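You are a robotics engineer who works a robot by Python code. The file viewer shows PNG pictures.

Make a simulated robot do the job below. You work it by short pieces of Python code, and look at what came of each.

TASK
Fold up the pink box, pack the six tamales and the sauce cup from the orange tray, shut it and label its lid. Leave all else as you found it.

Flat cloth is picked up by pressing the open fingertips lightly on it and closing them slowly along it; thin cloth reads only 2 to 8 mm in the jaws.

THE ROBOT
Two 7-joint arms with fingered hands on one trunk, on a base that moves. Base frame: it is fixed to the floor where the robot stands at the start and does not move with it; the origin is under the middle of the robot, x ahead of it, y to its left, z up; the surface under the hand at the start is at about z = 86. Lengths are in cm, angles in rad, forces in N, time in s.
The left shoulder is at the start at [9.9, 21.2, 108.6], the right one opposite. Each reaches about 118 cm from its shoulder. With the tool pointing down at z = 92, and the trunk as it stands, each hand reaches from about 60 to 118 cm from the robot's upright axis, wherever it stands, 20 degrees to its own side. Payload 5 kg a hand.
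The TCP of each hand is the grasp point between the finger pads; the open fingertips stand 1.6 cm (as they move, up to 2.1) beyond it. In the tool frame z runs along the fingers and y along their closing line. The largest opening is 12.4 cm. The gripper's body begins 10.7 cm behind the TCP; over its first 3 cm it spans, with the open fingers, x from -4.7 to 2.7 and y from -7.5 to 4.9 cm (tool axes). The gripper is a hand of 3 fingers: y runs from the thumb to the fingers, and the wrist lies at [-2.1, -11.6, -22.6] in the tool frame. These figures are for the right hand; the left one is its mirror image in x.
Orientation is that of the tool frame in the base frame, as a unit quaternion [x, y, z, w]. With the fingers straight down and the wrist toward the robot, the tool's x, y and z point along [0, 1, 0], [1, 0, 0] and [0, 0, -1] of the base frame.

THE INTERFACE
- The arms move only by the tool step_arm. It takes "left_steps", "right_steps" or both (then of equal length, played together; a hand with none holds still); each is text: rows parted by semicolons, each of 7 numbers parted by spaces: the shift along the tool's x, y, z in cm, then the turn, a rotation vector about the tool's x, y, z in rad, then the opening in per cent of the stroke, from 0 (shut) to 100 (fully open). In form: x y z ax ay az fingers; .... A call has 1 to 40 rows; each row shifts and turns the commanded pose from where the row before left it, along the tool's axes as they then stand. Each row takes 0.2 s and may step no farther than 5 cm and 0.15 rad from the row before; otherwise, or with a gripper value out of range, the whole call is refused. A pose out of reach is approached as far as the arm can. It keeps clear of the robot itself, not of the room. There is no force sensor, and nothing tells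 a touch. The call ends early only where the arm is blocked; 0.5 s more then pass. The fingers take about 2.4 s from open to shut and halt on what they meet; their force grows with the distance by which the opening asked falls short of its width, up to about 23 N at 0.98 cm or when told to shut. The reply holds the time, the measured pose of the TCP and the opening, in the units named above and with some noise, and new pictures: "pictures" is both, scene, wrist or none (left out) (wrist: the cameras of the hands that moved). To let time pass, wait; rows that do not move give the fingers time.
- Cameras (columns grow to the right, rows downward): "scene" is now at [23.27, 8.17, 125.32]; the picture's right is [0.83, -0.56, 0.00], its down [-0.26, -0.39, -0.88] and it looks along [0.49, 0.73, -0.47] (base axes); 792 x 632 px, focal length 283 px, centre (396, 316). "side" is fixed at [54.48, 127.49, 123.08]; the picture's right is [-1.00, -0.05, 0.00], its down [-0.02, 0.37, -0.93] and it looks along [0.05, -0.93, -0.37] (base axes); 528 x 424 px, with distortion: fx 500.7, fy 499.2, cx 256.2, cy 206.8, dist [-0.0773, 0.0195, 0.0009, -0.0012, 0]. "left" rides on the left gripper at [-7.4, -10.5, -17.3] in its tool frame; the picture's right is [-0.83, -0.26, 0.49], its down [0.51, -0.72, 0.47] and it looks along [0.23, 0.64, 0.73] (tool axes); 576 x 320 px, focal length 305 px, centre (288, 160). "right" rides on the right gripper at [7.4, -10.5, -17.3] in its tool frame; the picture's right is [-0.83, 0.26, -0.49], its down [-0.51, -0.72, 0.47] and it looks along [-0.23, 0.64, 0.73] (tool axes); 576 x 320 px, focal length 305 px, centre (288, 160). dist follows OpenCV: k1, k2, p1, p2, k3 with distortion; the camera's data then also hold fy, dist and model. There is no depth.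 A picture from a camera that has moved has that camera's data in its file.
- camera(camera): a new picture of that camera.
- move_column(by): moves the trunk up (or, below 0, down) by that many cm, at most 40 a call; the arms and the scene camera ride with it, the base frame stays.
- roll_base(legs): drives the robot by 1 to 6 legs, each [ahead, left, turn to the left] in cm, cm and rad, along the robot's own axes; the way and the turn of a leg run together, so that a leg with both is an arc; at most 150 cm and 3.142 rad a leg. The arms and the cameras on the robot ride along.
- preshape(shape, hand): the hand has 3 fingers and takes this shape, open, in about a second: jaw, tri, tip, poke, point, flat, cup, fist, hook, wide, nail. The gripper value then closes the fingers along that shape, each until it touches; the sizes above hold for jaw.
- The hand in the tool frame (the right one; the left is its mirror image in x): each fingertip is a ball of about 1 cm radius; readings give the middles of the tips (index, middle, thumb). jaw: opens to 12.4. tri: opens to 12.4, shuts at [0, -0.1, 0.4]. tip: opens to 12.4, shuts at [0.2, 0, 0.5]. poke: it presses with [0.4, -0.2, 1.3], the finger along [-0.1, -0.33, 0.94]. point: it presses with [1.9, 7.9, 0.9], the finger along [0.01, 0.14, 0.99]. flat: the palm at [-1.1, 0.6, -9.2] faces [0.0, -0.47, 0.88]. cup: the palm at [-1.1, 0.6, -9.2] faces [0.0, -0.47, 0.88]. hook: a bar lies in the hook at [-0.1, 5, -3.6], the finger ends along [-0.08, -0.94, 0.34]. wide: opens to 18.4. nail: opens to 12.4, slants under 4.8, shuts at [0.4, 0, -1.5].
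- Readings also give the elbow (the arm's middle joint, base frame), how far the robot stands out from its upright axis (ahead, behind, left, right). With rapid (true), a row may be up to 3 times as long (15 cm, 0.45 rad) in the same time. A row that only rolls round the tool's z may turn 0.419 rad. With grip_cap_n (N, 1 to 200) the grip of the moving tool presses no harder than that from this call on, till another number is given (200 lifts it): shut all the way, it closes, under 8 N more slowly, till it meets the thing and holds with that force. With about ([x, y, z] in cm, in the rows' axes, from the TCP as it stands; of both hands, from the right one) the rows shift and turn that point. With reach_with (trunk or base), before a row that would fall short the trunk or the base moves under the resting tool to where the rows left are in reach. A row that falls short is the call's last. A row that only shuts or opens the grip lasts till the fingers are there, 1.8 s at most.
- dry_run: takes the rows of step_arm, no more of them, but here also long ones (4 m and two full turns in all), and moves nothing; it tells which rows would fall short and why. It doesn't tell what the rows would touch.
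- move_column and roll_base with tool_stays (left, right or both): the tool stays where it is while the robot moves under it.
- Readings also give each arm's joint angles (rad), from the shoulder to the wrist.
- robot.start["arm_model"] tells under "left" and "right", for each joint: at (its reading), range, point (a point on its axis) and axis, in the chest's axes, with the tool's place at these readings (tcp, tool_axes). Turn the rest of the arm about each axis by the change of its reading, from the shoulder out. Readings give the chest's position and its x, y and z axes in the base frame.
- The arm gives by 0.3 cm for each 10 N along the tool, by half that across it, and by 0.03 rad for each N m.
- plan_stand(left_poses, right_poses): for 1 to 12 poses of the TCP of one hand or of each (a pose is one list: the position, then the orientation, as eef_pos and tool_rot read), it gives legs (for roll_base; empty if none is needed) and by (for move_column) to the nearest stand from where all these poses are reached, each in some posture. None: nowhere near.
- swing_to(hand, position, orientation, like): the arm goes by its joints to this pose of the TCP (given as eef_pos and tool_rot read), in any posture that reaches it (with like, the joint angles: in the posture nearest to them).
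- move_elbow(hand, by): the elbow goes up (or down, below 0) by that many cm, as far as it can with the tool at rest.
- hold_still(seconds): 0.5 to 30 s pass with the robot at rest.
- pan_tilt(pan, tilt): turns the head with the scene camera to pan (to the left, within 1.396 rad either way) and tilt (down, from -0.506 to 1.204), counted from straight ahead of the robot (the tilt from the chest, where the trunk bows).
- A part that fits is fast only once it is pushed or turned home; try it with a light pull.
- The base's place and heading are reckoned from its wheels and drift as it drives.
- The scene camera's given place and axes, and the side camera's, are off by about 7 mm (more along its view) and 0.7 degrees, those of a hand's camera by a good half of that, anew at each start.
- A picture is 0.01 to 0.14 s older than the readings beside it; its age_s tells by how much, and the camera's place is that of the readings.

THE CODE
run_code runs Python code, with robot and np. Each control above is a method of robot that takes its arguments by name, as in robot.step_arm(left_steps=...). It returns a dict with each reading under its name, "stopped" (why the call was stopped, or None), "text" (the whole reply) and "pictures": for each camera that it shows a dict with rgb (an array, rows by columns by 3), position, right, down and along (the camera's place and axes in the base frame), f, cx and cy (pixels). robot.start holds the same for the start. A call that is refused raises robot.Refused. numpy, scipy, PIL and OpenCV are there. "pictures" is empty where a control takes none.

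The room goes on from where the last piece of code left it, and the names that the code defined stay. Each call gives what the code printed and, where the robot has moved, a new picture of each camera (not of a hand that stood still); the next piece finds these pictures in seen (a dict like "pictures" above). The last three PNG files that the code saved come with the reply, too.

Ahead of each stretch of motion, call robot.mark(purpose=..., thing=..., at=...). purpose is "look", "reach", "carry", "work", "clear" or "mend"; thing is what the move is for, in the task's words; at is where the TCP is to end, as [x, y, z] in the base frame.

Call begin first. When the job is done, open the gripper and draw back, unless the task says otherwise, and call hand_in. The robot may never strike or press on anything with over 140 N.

Request:
begin()

```text
The code runs in /workdir/runs/start0.
time: 0.0
left_eef_pos: [38.2, 59.3, 101.95]
left_tool_rot: [0.707, 0.707, 0.0, 0.0]
left_gripper_width: 12.39
left_shape: jaw
left_fingertips: [[-0.95, 7.09, 0.39], [1.61, 7.13, 0.5], [0.02, -7.23, 0.25]]
left_joint angles: [0.066, 1.031, 1.431, 2.246, 1.534, -1.817, 0.145]
left_elbow: [-1.2, 63.95, 90.37]
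right_eef_pos: [69.03, 3.89, 97.64]
right_tool_rot: [0.707, 0.707, 0.0, 0.0]
right_gripper_width: 12.36
right_shape: jaw
right_fingertips: [[0.94, 7.13, 0.44], [-1.64, 7.21, 0.48], [0.03, -7.21, 0.19]]
right_joint angles: [1.901, 0.374, -0.969, 2.049, 0.799, -2.011, 1.216]
right_elbow: [54.04, -35.97, 96.98]
trunk travel left (down, up): [-27.5, 28.8]
robot x, y, heading: [0.28, 0.09, -0.003]
stands out: [78.5, 29.7, 72.5, 44.5]
chest position: [8.29, 0.02, 109.73]
chest axes: [[0.8074, 0.0, -0.59], [0.0, 1.0, 0.0], [0.59, 0.0, 0.8074]]
head pan, tilt: [0.979, 0.489]
at 0 s; pictures: scene, right, left, side
```

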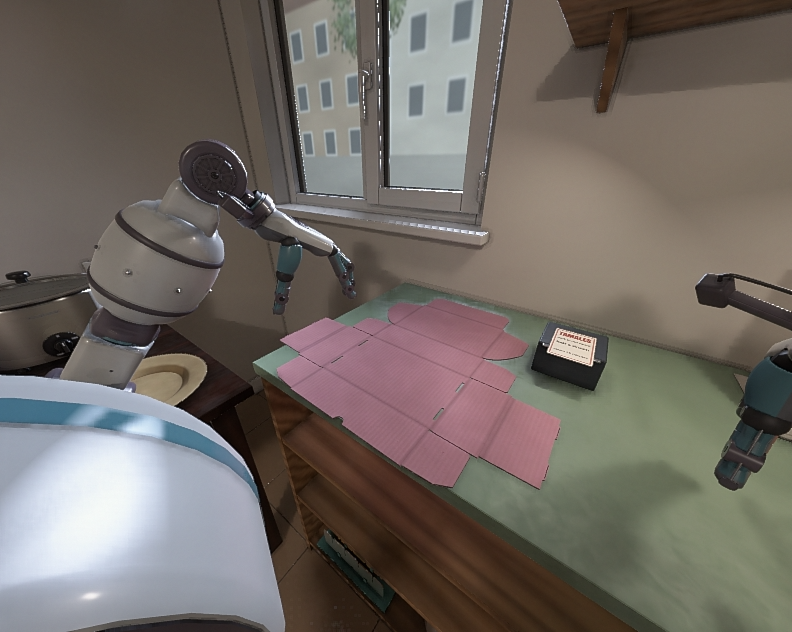

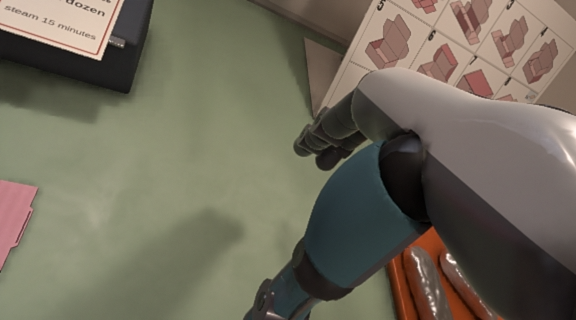

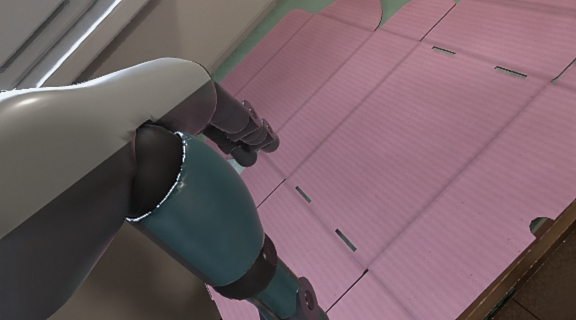

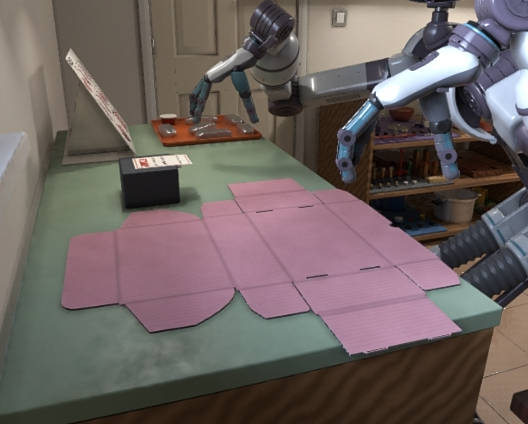

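```python
from PIL import Image
import cv2, json
print(robot.start.keys())
for k,v in robot.start['pictures'].items():
    print(k,{a:(b if a!='rgb' else b.shape) for a,b in v.items()})
print(robot.start['arm_model'])
def up(p,name,s=2,box=None):
    im=p['rgb'] if isinstance(p,dict) else p
    if box: im=im[box[1]:box[3],box[0]:box[2]]
    Image.fromarray(cv2.resize(np.ascontiguousarray(im),None,fx=s,fy=s,interpolation=cv2.INTER_CUBIC)).save(name)
P0=robot.start['pictures']
up(P0['scene'],'a.png',4,(250,270,630,520))
up(P0['side'],'b.png',3)
up(P0['right'],'c.png',3)
```

```text
dict_keys(['stopped', 'text', 'time', 'left_eef_pos', 'left_tool_rot', 'left_gripper_width', 'left_shape', 'left_fingertips', 'left_joint angles', 'left_elbow', 'right_eef_pos', 'right_tool_rot', 'right_gripper_width', 'right_shape', 'right_fingertips', 'right_joint angles', 'right_elbow', 'trunk travel left (down, up)', 'robot x, y, heading', 'stands out', 'chest position', 'chest axes', 'head pan, tilt', 'pictures', 'arm_model'])
scene {'position': array([ 23.27,   8.17, 125.32]), 'right': array([ 0.83  , -0.5578,  0.    ]), 'down': array([-0.2623, -0.3902, -0.8826]), 'along': array([ 0.4923,  0.7325, -0.4702]), 'f': 282.6, 'cx': 396.0, 'cy': 316.0, 'age_s': 0.107, 'rgb': (632, 792, 3)}
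right {'position': array([ 58.46,  11.27, 114.81]), 'right': array([ 0.2625, -0.8293,  0.4934]), 'down': array([-0.7218, -0.508 , -0.4699]), 'along': array([ 0.6404, -0.2327, -0.7319]), 'f': 304.6, 'cx': 288.0, 'cy': 160.0, 'age_s': 0.098, 'rgb': (320, 576, 3)}
left {'position': array([ 27.73,  51.88, 119.39]), 'right': array([-0.2623, -0.8301, -0.4922]), 'down': array([-0.7218,  0.5073, -0.4708]), 'along': array([ 0.6405,  0.2318, -0.7321]), 'f': 304.6, 'cx': 288.0, 'cy': 160.0, 'age_s': 0.098, 'rgb': (320, 576, 3)}
side {'position': array([ 54.48, 127.49, 123.08]), 'right': array([-0.9987, -0.0508,  0.    ]), 'down': array([-0.0187,  0.3683, -0.9295]), 'along': array([ 0.0472, -0.9283, -0.3688]), 'f': 500.7, 'cx': 256.2, 'cy': 206.8, 'fy': 499.2, 'dist': array([-0.0773,  0.0195,  0.0009, -0.0012,  0.    ]), 'model': 'radial', 'age_s': 0.104, 'rgb': (424, 528, 3)}
{'left': {'at': [0.06562, 1.03149, 1.43047, 2.24676, 1.53414, -1.81759, 0.14521], 'range': [[-1.15192, 2.96706], [-0.40143, 2.56563], [-2.56563, 2.56563], [0.03491, 2.51327], [-2.86234, 2.86234], [-2.00713, 2.00713], [-3.00197, 3.00197]], 'point': [[2.0, 12.8, 0.0], [2.0, 21.17, 0.0], [2.48, 33.49, -7.36], [3.91, 64.05, -21.44], [4.82, 65.61, -6.97], [6.15, 61.41, 22.73], [11.42, 61.41, 21.13]], 'axis': [[0.0, -1.0, 0.0], [0.9979, 0.0, 0.0655], [-0.0336, -0.858, 0.5125], [0.9959, -0.0718, -0.0549], [-0.0444, 0.1401, -0.9891], [-0.0422, -0.9895, -0.1382], [-0.9571, 0.0004, 0.2899]], 'slides': [False, False, False, False, False, False, False], 'tcp': [28.8, 59.26, 11.35], 'tool_axes': [[0.0003, 1.0, -0.0002], [0.8075, -0.0001, 0.5899], [0.5899, -0.0004, -0.8075]]}, 'right': {'at': [1.89979, 0.37298, -0.96901, 2.04954, 0.79901, -2.00992, 1.21737], 'range': [[-1.15192, 2.96706], [-0.40143, 2.56563], [-2.56563, 2.56563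], [0.03491, 2.51327], [-2.86234, 2.86234], [-2.00713, 2.00713], [-3.00197, 3.00197]], 'point': [[2.0, -12.79, 0.0], [2.0, -21.17, 0.0], [14.65, -26.4, 4.32], [44.53, -35.85, 16.67], [43.04, -23.74, 24.65], [33.54, 1.76, 37.36], [38.81, 1.76, 35.76]], 'axis': [[0.0, -1.0, 0.0], [0.3231, 0.0, -0.9464], [0.8813, -0.3643, 0.3009], [-0.4616, -0.5273, 0.7134], [-0.3161, 0.8492, 0.4231], [0.2721, -0.3461, 0.8979], [0.957, 0.0, -0.29]], 'slides': [False, False, False, False, False, False, False], 'tcp': [56.19, 3.89, 25.97], 'tool_axes': [[0.0, 1.0, 0.0], [0.8076, 0.0, 0.5898], [0.5898, -0.0001, -0.8076]]}}
at 0 s; pictures: a.png, b.png, c.png
```

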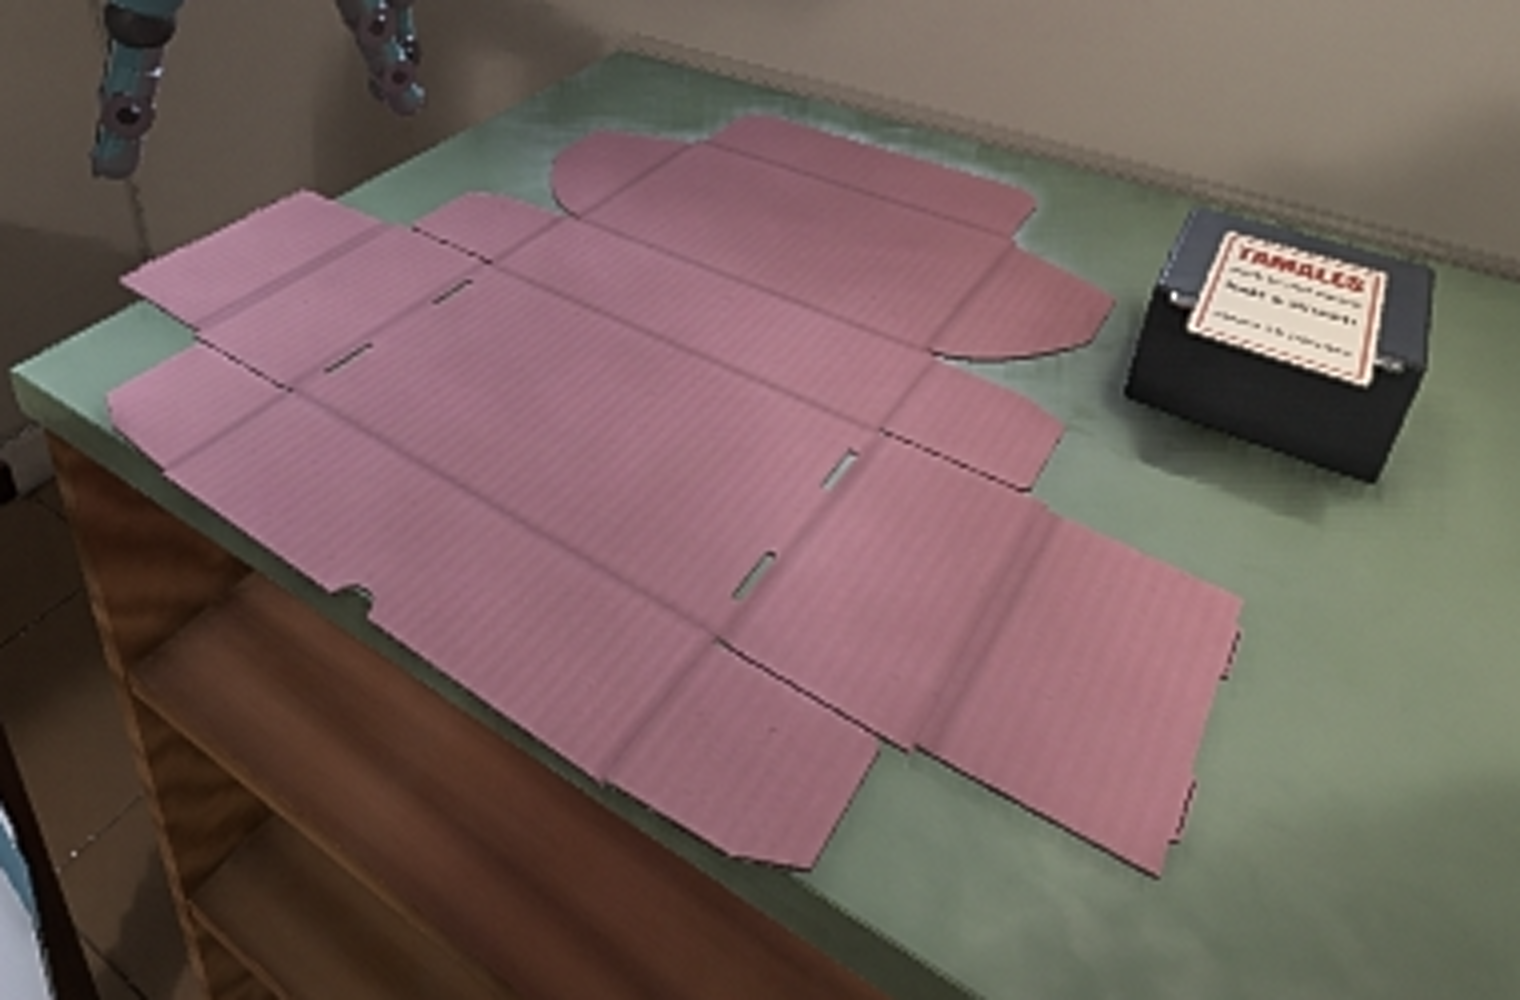

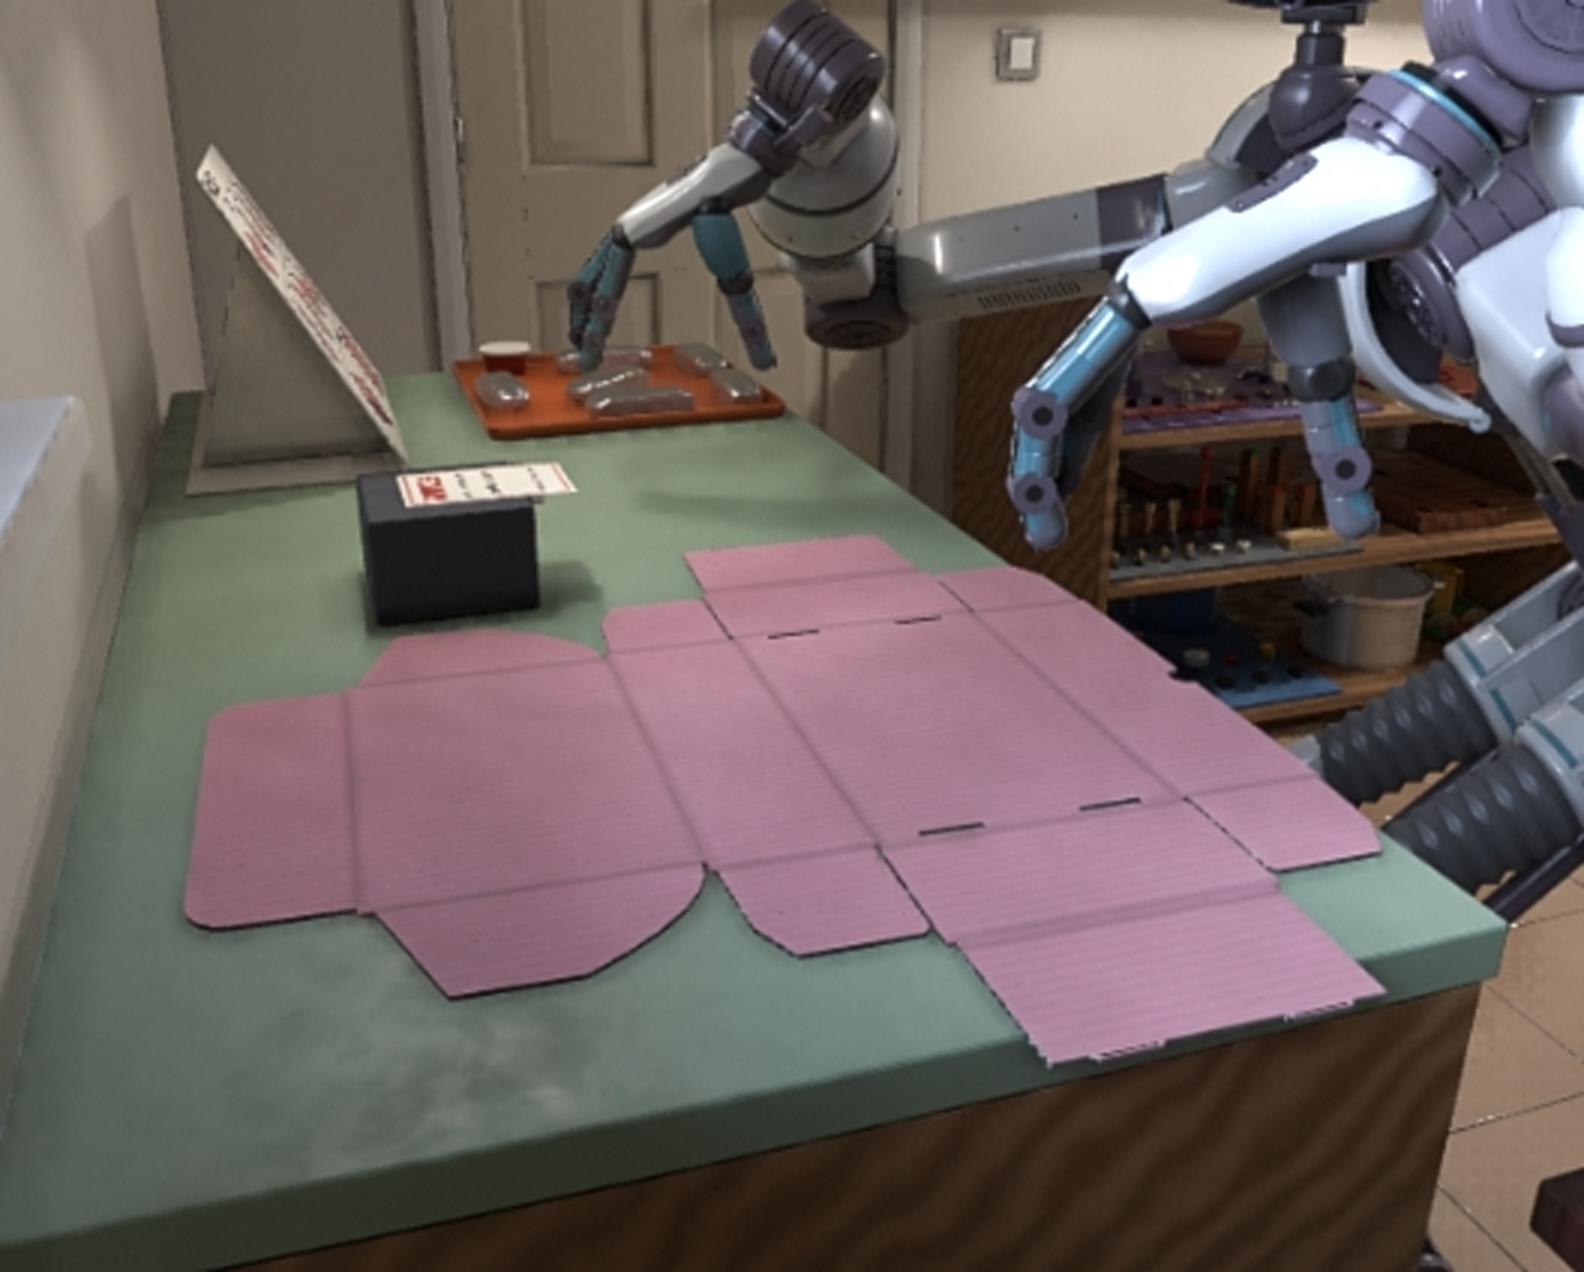

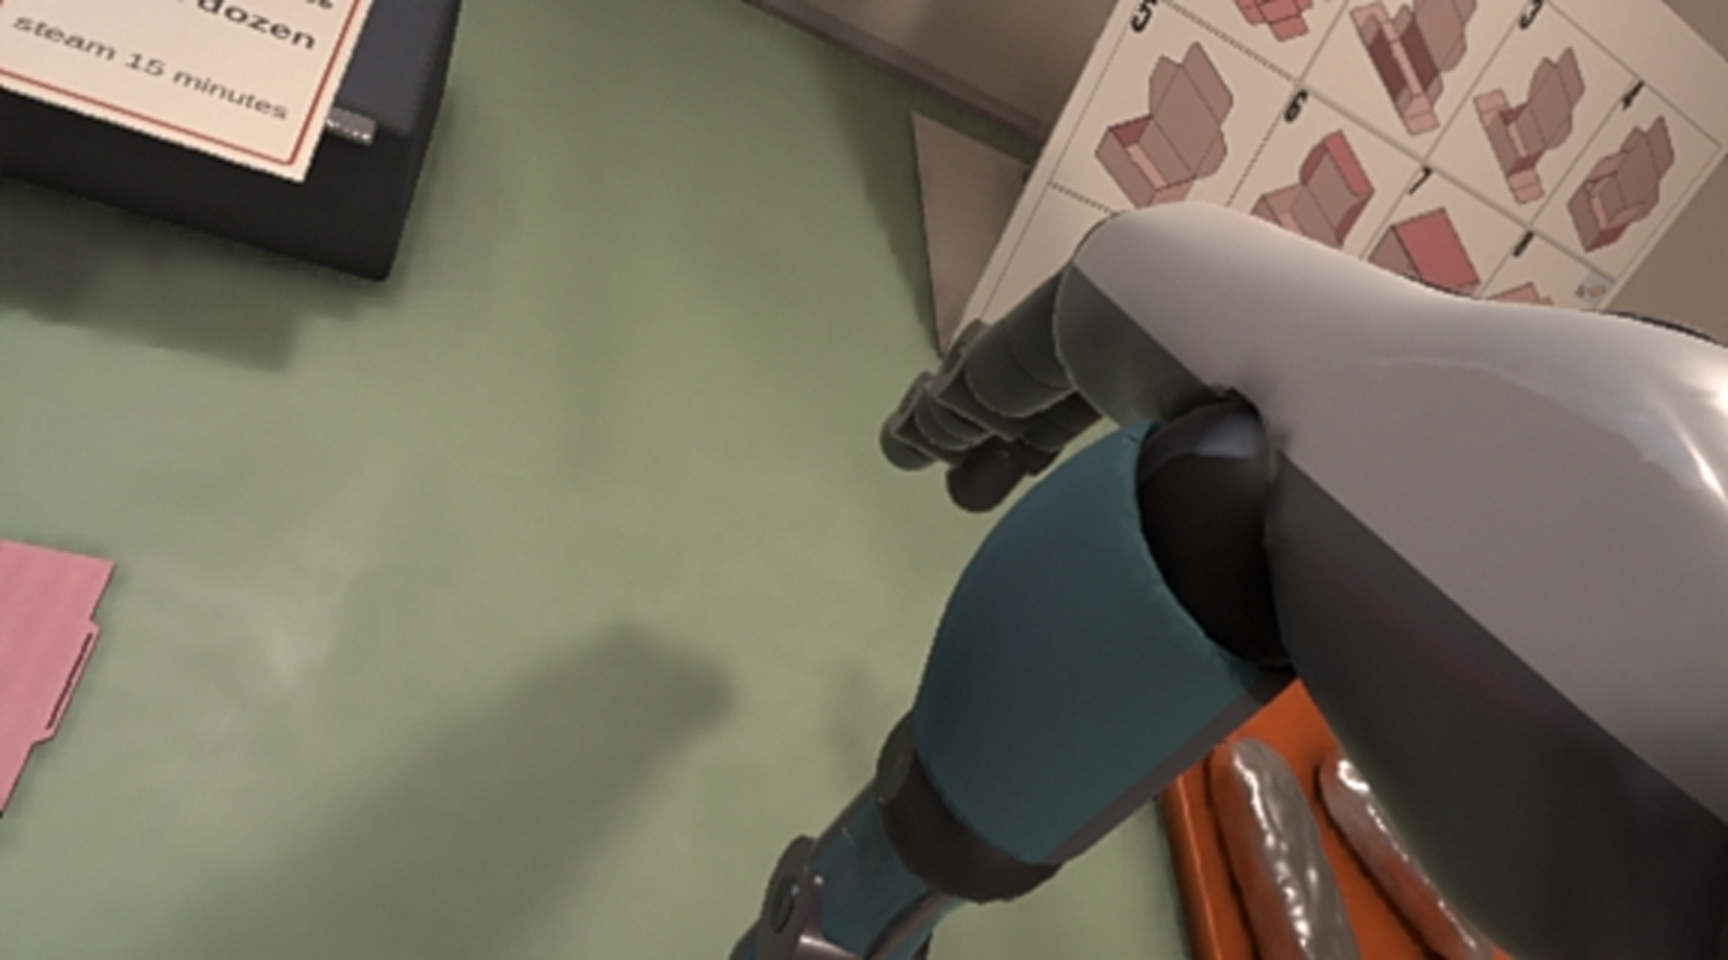

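```python
from scipy.spatial.transform import Rotation as Rot
np.set_printoptions(precision=2,suppress=True,linewidth=160)
def proj(p,X):
    X=np.asarray(X,float); d=X-p['position']
    x=d@p['right'];y=d@p['down'];z=d@p['along']
    x=x/z;y=y/z
    if 'dist' in p:
        k1,k2,p1,p2,k3=p['dist'];r2=x*x+y*y
        s=1+k1*r2+k2*r2*r2+k3*r2**3
        x,y=x*s+2*p1*x*y+p2*(r2+2*x*x),y*s+p1*(r2+2*y*y)+2*p2*x*y
    u=p['f']*x+p['cx'];v=p.get('fy',p['f'])*y+p['cy']
    u=np.where(z>0,u,-1e4)
    return np.stack([u,v],-1)
def ray(p,u,v):
    x=(u-p['cx'])/p['f'];y=(v-p['cy'])/p.get('fy',p['f'])
    if 'dist' in p:
        K=np.array([[p['f'],0,p['cx']],[0,p['fy'],p['cy']],[0,0,1]])
        x,y=cv2.undistortPoints(np.array([[[u,v]]],float),K,np.array(p['dist']))[0,0]
    d=p['along']+x*p['right']+y*p['down']
    return d/np.linalg.norm(d)
def unproj(p,u,v,z):
    d=ray(p,u,v);return p['position']+d*(z-p['position'][2])/d[2]
def tri(obs):
    A=np.zeros((3,3));b=np.zeros(3)
    for p,u,v in obs:
        d=ray(p,u,v);M=np.eye(3)-np.outer(d,d);A+=M;b+=M@p['position']
    X=np.linalg.solve(A,b)
    return X,[float(np.linalg.norm(np.cross(X-p['position'],ray(p,u,v)))) for p,u,v in obs]
def top(p,z,xr,yr,s=12,grid=5,name=None):
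    xs=np.arange(xr[1],xr[0],-1/s);ys=np.arange(yr[1],yr[0],-1/s)
    X,Y=np.meshgrid(xs,ys,indexing='ij')
    uv=proj(p,np.stack([X,Y,np.full_like(X,z)],-1)).astype(np.float32)
    im=cv2.remap(p['rgb'],uv[...,0],uv[...,1],cv2.INTER_CUBIC)
    if grid:
        o=im.copy()
        for x in range(int(np.ceil(xr[0]/grid))*grid,int(xr[1])+1,grid):
            r=int(round((xr[1]-x)*s));cv2.line(o,(0,r),(im.shape[1],r),(255,255,0),1);cv2.putText(im,str(x),(2,r-2),0,0.45,(255,255,0),1);cv2.putText(o,str(x),(2,r-2),0,0.45,(255,255,0),1)
        for y in range(int(np.ceil(yr[0]/grid))*grid,int(yr[1])+1,grid):
            c=int(round((yr[1]-y)*s));cv2.line(o,(c,0),(c,im.shape[0]),(255,255,0),1);cv2.putText(im,str(y),(c+2,12),0,0.45,(255,255,0),1);cv2.putText(o,str(y),(c+2,12),0,0.45,(255,255,0),1)
        im=cv2.addWeighted(im,0.75,o,0.25,0)
    if name: Image.fromarray(im).save(name)
    return im
top(P0['scene'],86,(20,105),(0,100),name='a.png')
top(P0['side'],86,(20,105),(0,100),name='b.png')
top(P0['left'],86,(20,105),(0,100),name='c.png')
S=P0['scene'];D=P0['side']
for a,b in [((718,641),(972,612)),((881,431),(733,638)),((490,263),(878,846)),((292,390),(1186,797)),((1162,877),(877,536)),((1241,601),(683,553)),((122,281),(1386,993)),((14,371),(1506,925))]:
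    print(tri([(S,250+a[0]/4-.375,270+a[1]/4-.375),(D,b[0]/3-.33,b[1]/3-.33)]))
```

```text
(array([45.83, 32.24, 86.33]), [0.2597499076704833, 0.25974990767048717])
(array([61.52, 37.72, 86.31]), [0.14292943965131583, 0.1429294396513235])
(array([52.72, 63.61, 86.18]), [0.3021515794333148, 0.3021515794333096])
(array([36.98, 58.26, 86.31]), [0.5078810995508763, 0.5078810995508835])
(array([52.  , 16.26, 86.41]), [0.29080606650442875, 0.2908060665044182])
(array([66.39, 21.22, 86.27]), [0.007244837478084608, 0.007244837478094324])
(array([32.12, 75.16, 86.2 ]), [0.5283098640794707, 0.5283098640794692])
(array([24.74, 69.48, 85.89]), [0.48796119824127576, 0.48796119824127854])
at 0 s; pictures: a.png, b.png, c.png
```

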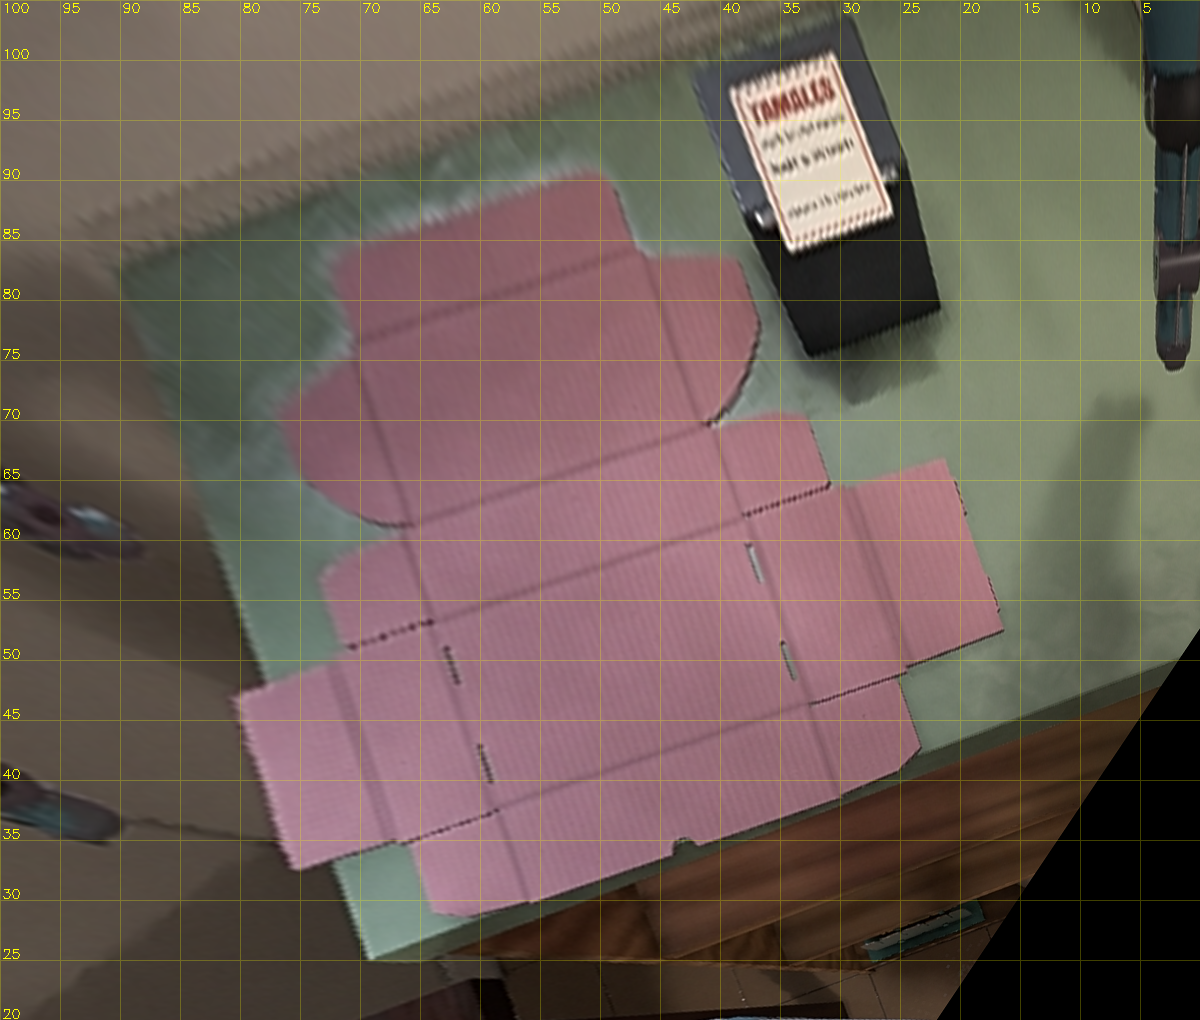

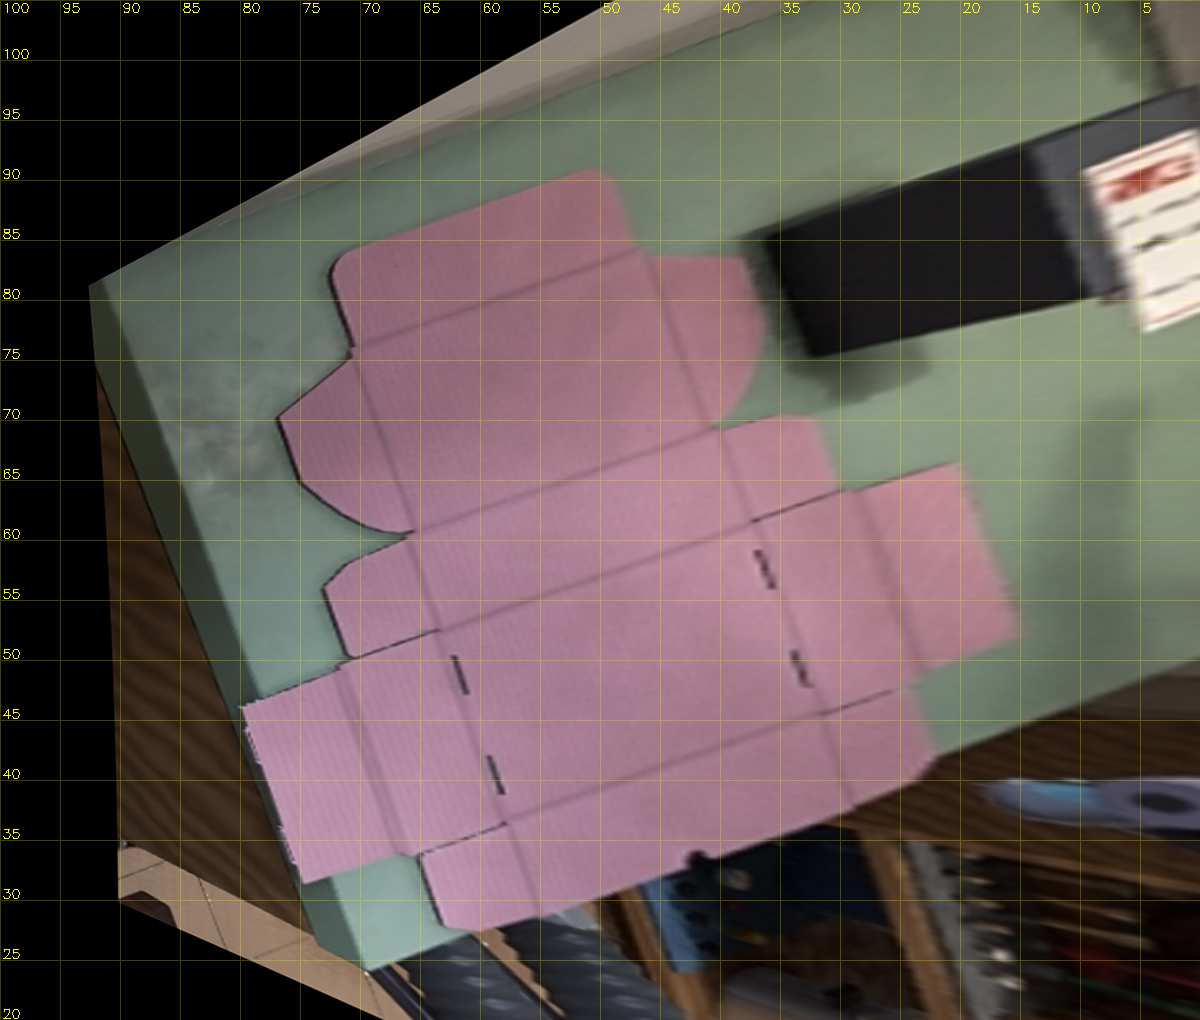

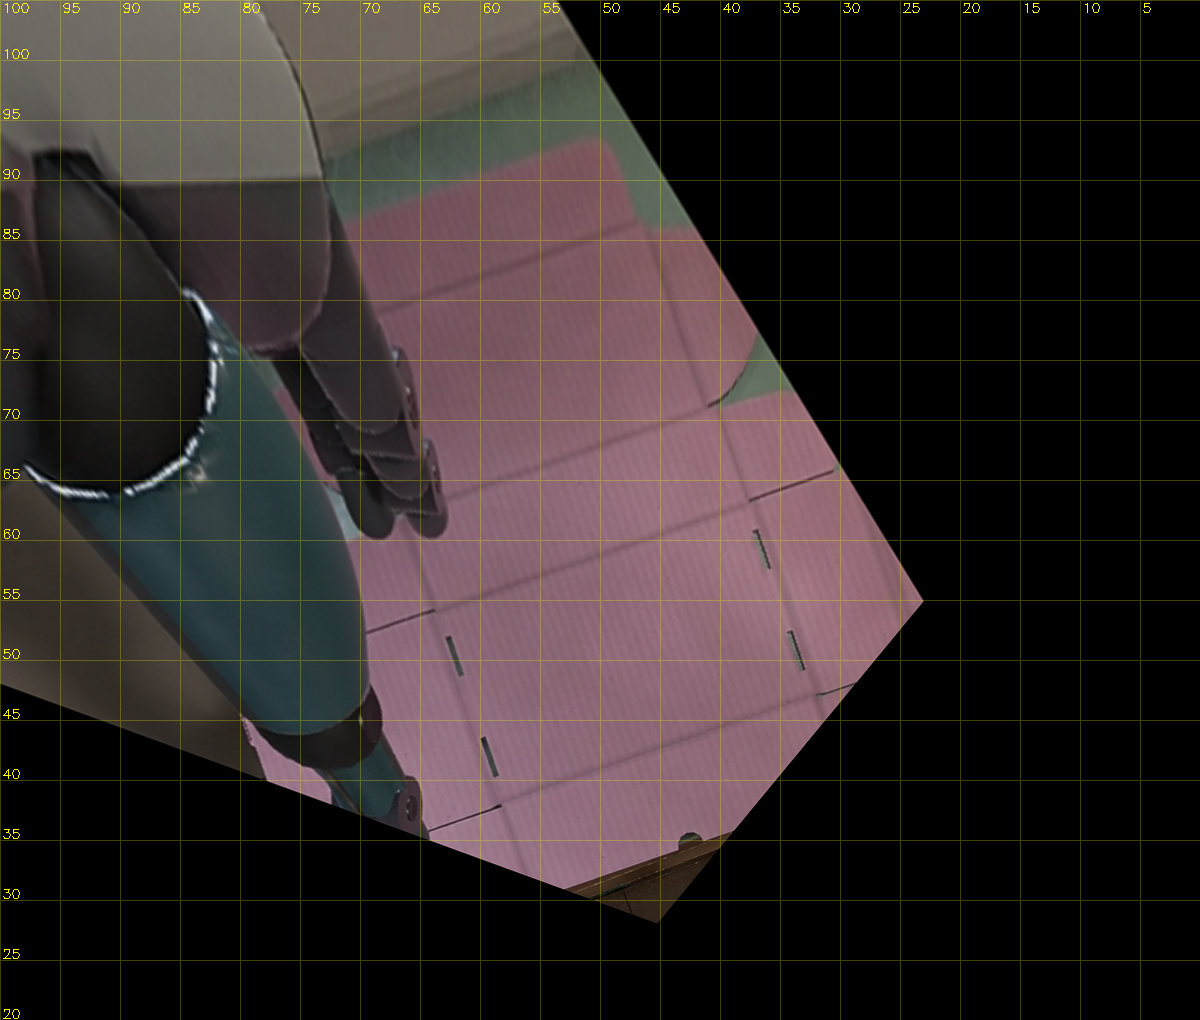

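```python
robot.mark(purpose="look",thing="folding leaflet and orange tray",at=[69.03,3.89,97.64])
r=robot.pan_tilt(pan=-0.25,tilt=0.1)
print(r['text'])
S1=r['pictures']['scene']
up(S1,'a.png',2)
```

```text
time: 1.8
left_eef_pos: [38.19, 59.3, 101.95]
left_tool_rot: [0.707, 0.707, 0.0, 0.0]
left_gripper_width: 12.39
left_shape: jaw
left_fingertips: [[-0.95, 7.09, 0.39], [1.61, 7.13, 0.5], [0.02, -7.23, 0.25]]
left_joint angles: [0.066, 1.031, 1.431, 2.246, 1.534, -1.817, 0.145]
left_elbow: [-1.2, 63.95, 90.37]
right_eef_pos: [69.03, 3.9, 97.64]
right_tool_rot: [0.707, 0.707, 0.0, 0.0]
right_gripper_width: 12.34
right_shape: jaw
right_fingertips: [[0.94, 7.13, 0.44], [-1.64, 7.21, 0.48], [0.03, -7.21, 0.19]]
right_joint angles: [1.901, 0.374, -0.969, 2.049, 0.799, -2.011, 1.216]
right_elbow: [54.04, -35.97, 96.98]
trunk travel left (down, up): [-27.5, 28.8]
robot x, y, heading: [0.28, 0.09, -0.003]
stands out: [78.5, 29.7, 72.5, 44.5]
chest position: [8.29, 0.02, 109.73]
chest axes: [[0.8074, 0.0, -0.59], [0.0, 1.0, 0.0], [0.59, 0.0, 0.8074]]
head pan, tilt: [-0.248, 0.099]
at 2 s; pictures: scene, side, a.png
```

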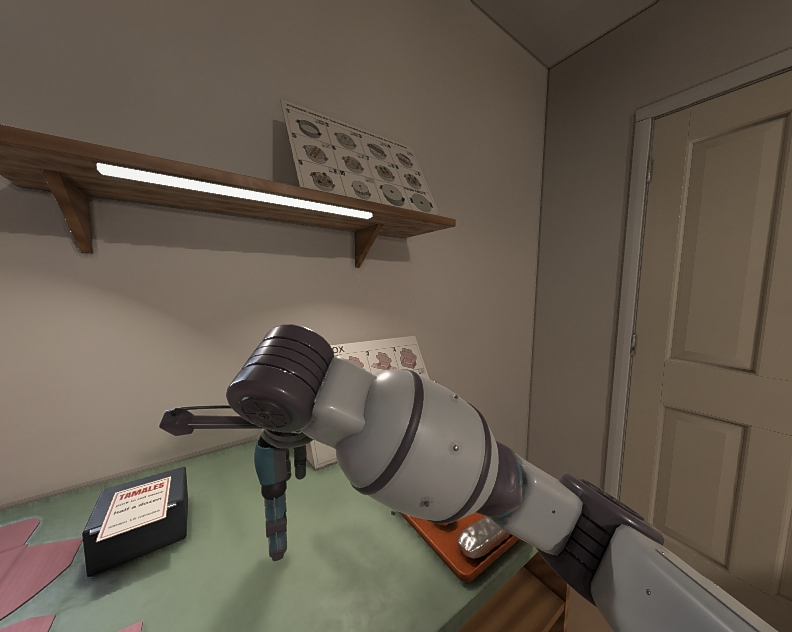

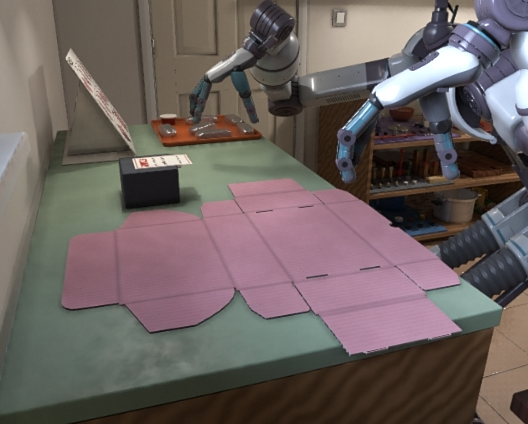

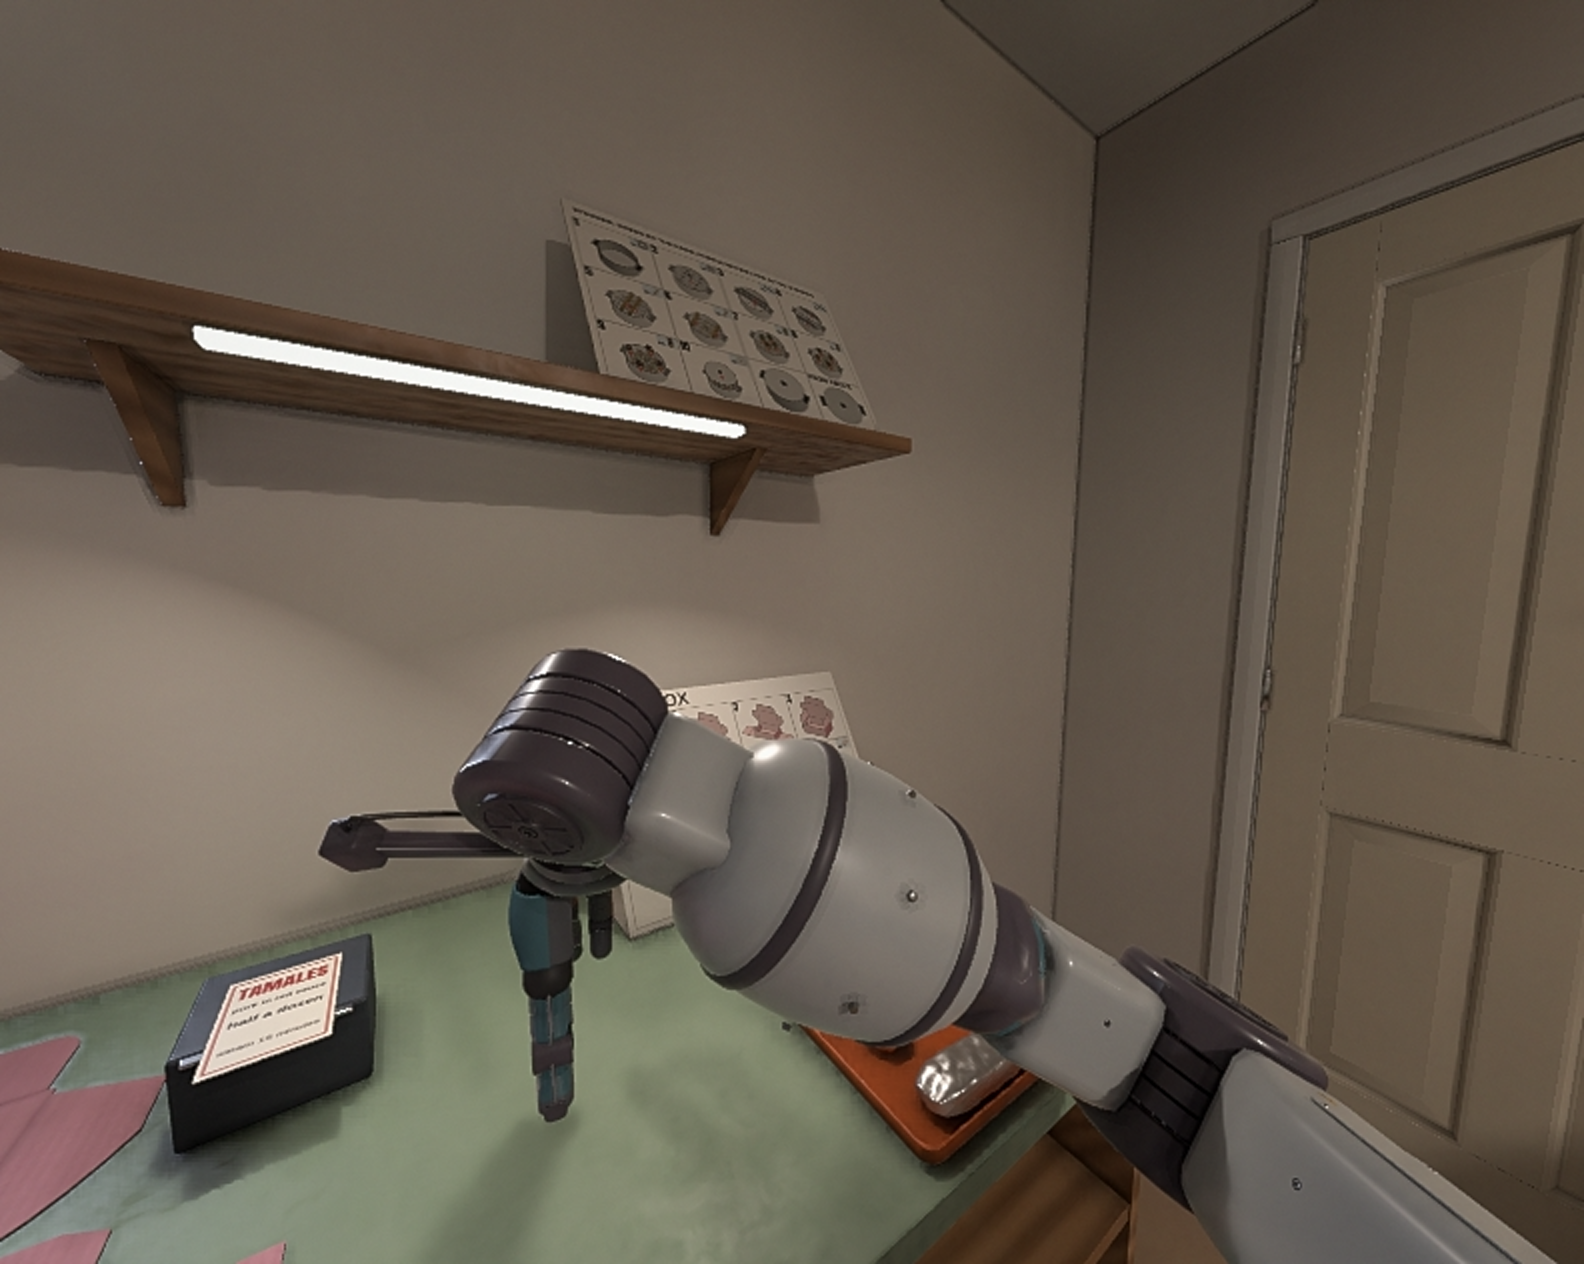

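```python
TH=np.radians(18.9)
O=np.array([49.26,47.96,86.0])
U=np.array([np.cos(TH),np.sin(TH),0]);V=np.array([-np.sin(TH),np.cos(TH),0]);Z=np.array([0,0,1.])
RB=np.stack([U,V,Z],1)
def b2w(p): return O+np.asarray(p,float)@RB.T
def w2b(p): return (np.asarray(p,float)-O)@RB
def topb(p,z,ur,vr,s=12,grid=5,name=None,plane='z'):
    us=np.arange(ur[1],ur[0],-1/s);vs=np.arange(vr[1],vr[0],-1/s)
    A,B=np.meshgrid(us,vs,indexing='ij');C=np.full_like(A,z)
    Pn={'z':[A,B,C],'u':[C,B,A],'v':[B,C,A]}[plane]
    uv=proj(p,b2w(np.stack(Pn,-1))).astype(np.float32)
    im=cv2.remap(p['rgb'],uv[...,0],uv[...,1],cv2.INTER_CUBIC)
    if grid:
        o=im.copy()
        for x in range(int(np.ceil(ur[0]/grid))*grid,int(ur[1])+1,grid):
            r=int(round((ur[1]-x)*s));cv2.line(o,(0,r),(im.shape[1],r),(255,255,0),1)
            for q in (im,o):cv2.putText(q,str(x),(2,r-2),0,0.45,(255,255,0),1)
        for y in range(int(np.ceil(vr[0]/grid))*grid,int(vr[1])+1,grid):
            c=int(round((vr[1]-y)*s));cv2.line(o,(c,0),(c,im.shape[0]),(255,255,0),1)
            for q in (im,o):cv2.putText(q,str(y),(c+2,12),0,0.45,(255,255,0),1)
        im=cv2.addWeighted(im,0.78,o,0.22,0)
    if name: Image.fromarray(im).save(name)
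    return im
topb(P0['scene'],0.25,(-22,48),(-38,38),s=18,name='a.png')
topb(P0['side'],0.25,(-22,48),(-38,38),s=18,name='b.png')
# leaflet
src=np.float32([[1050,183],[1720,143],[1617,280],[1137,0]])/3
im=P0['right']['rgb']
H=cv2.getPerspectiveTransform(np.float32([[1052,185],[1297,80],[1613,280],[1720,145]])/3,np.float32([[0,0],[1,1],[4,1],[4,2]]))
up(P0['right'],'c.png',7,(340,0,576,120))
X,e=tri([(S,252,384),(D,510,392)]);print(X,e,w2b(X))
for px in [(252,384),(190,412),(170,327)]:
    print(w2b(unproj(S,*px,75)))
print('robot',w2b([0,0,0]))
```

```text
[23.51 74.76 76.18] [0.2340986238654004, 0.2340986238654027] [-15.68  33.7   -9.82]
[-15.    34.99 -11.  ]
[-28.65  37.28 -11.  ]
[-17.04  86.41 -11.  ]
robot [-62.14 -29.42 -86.  ]
at 2 s; pictures: a.png, b.png, c.png
```

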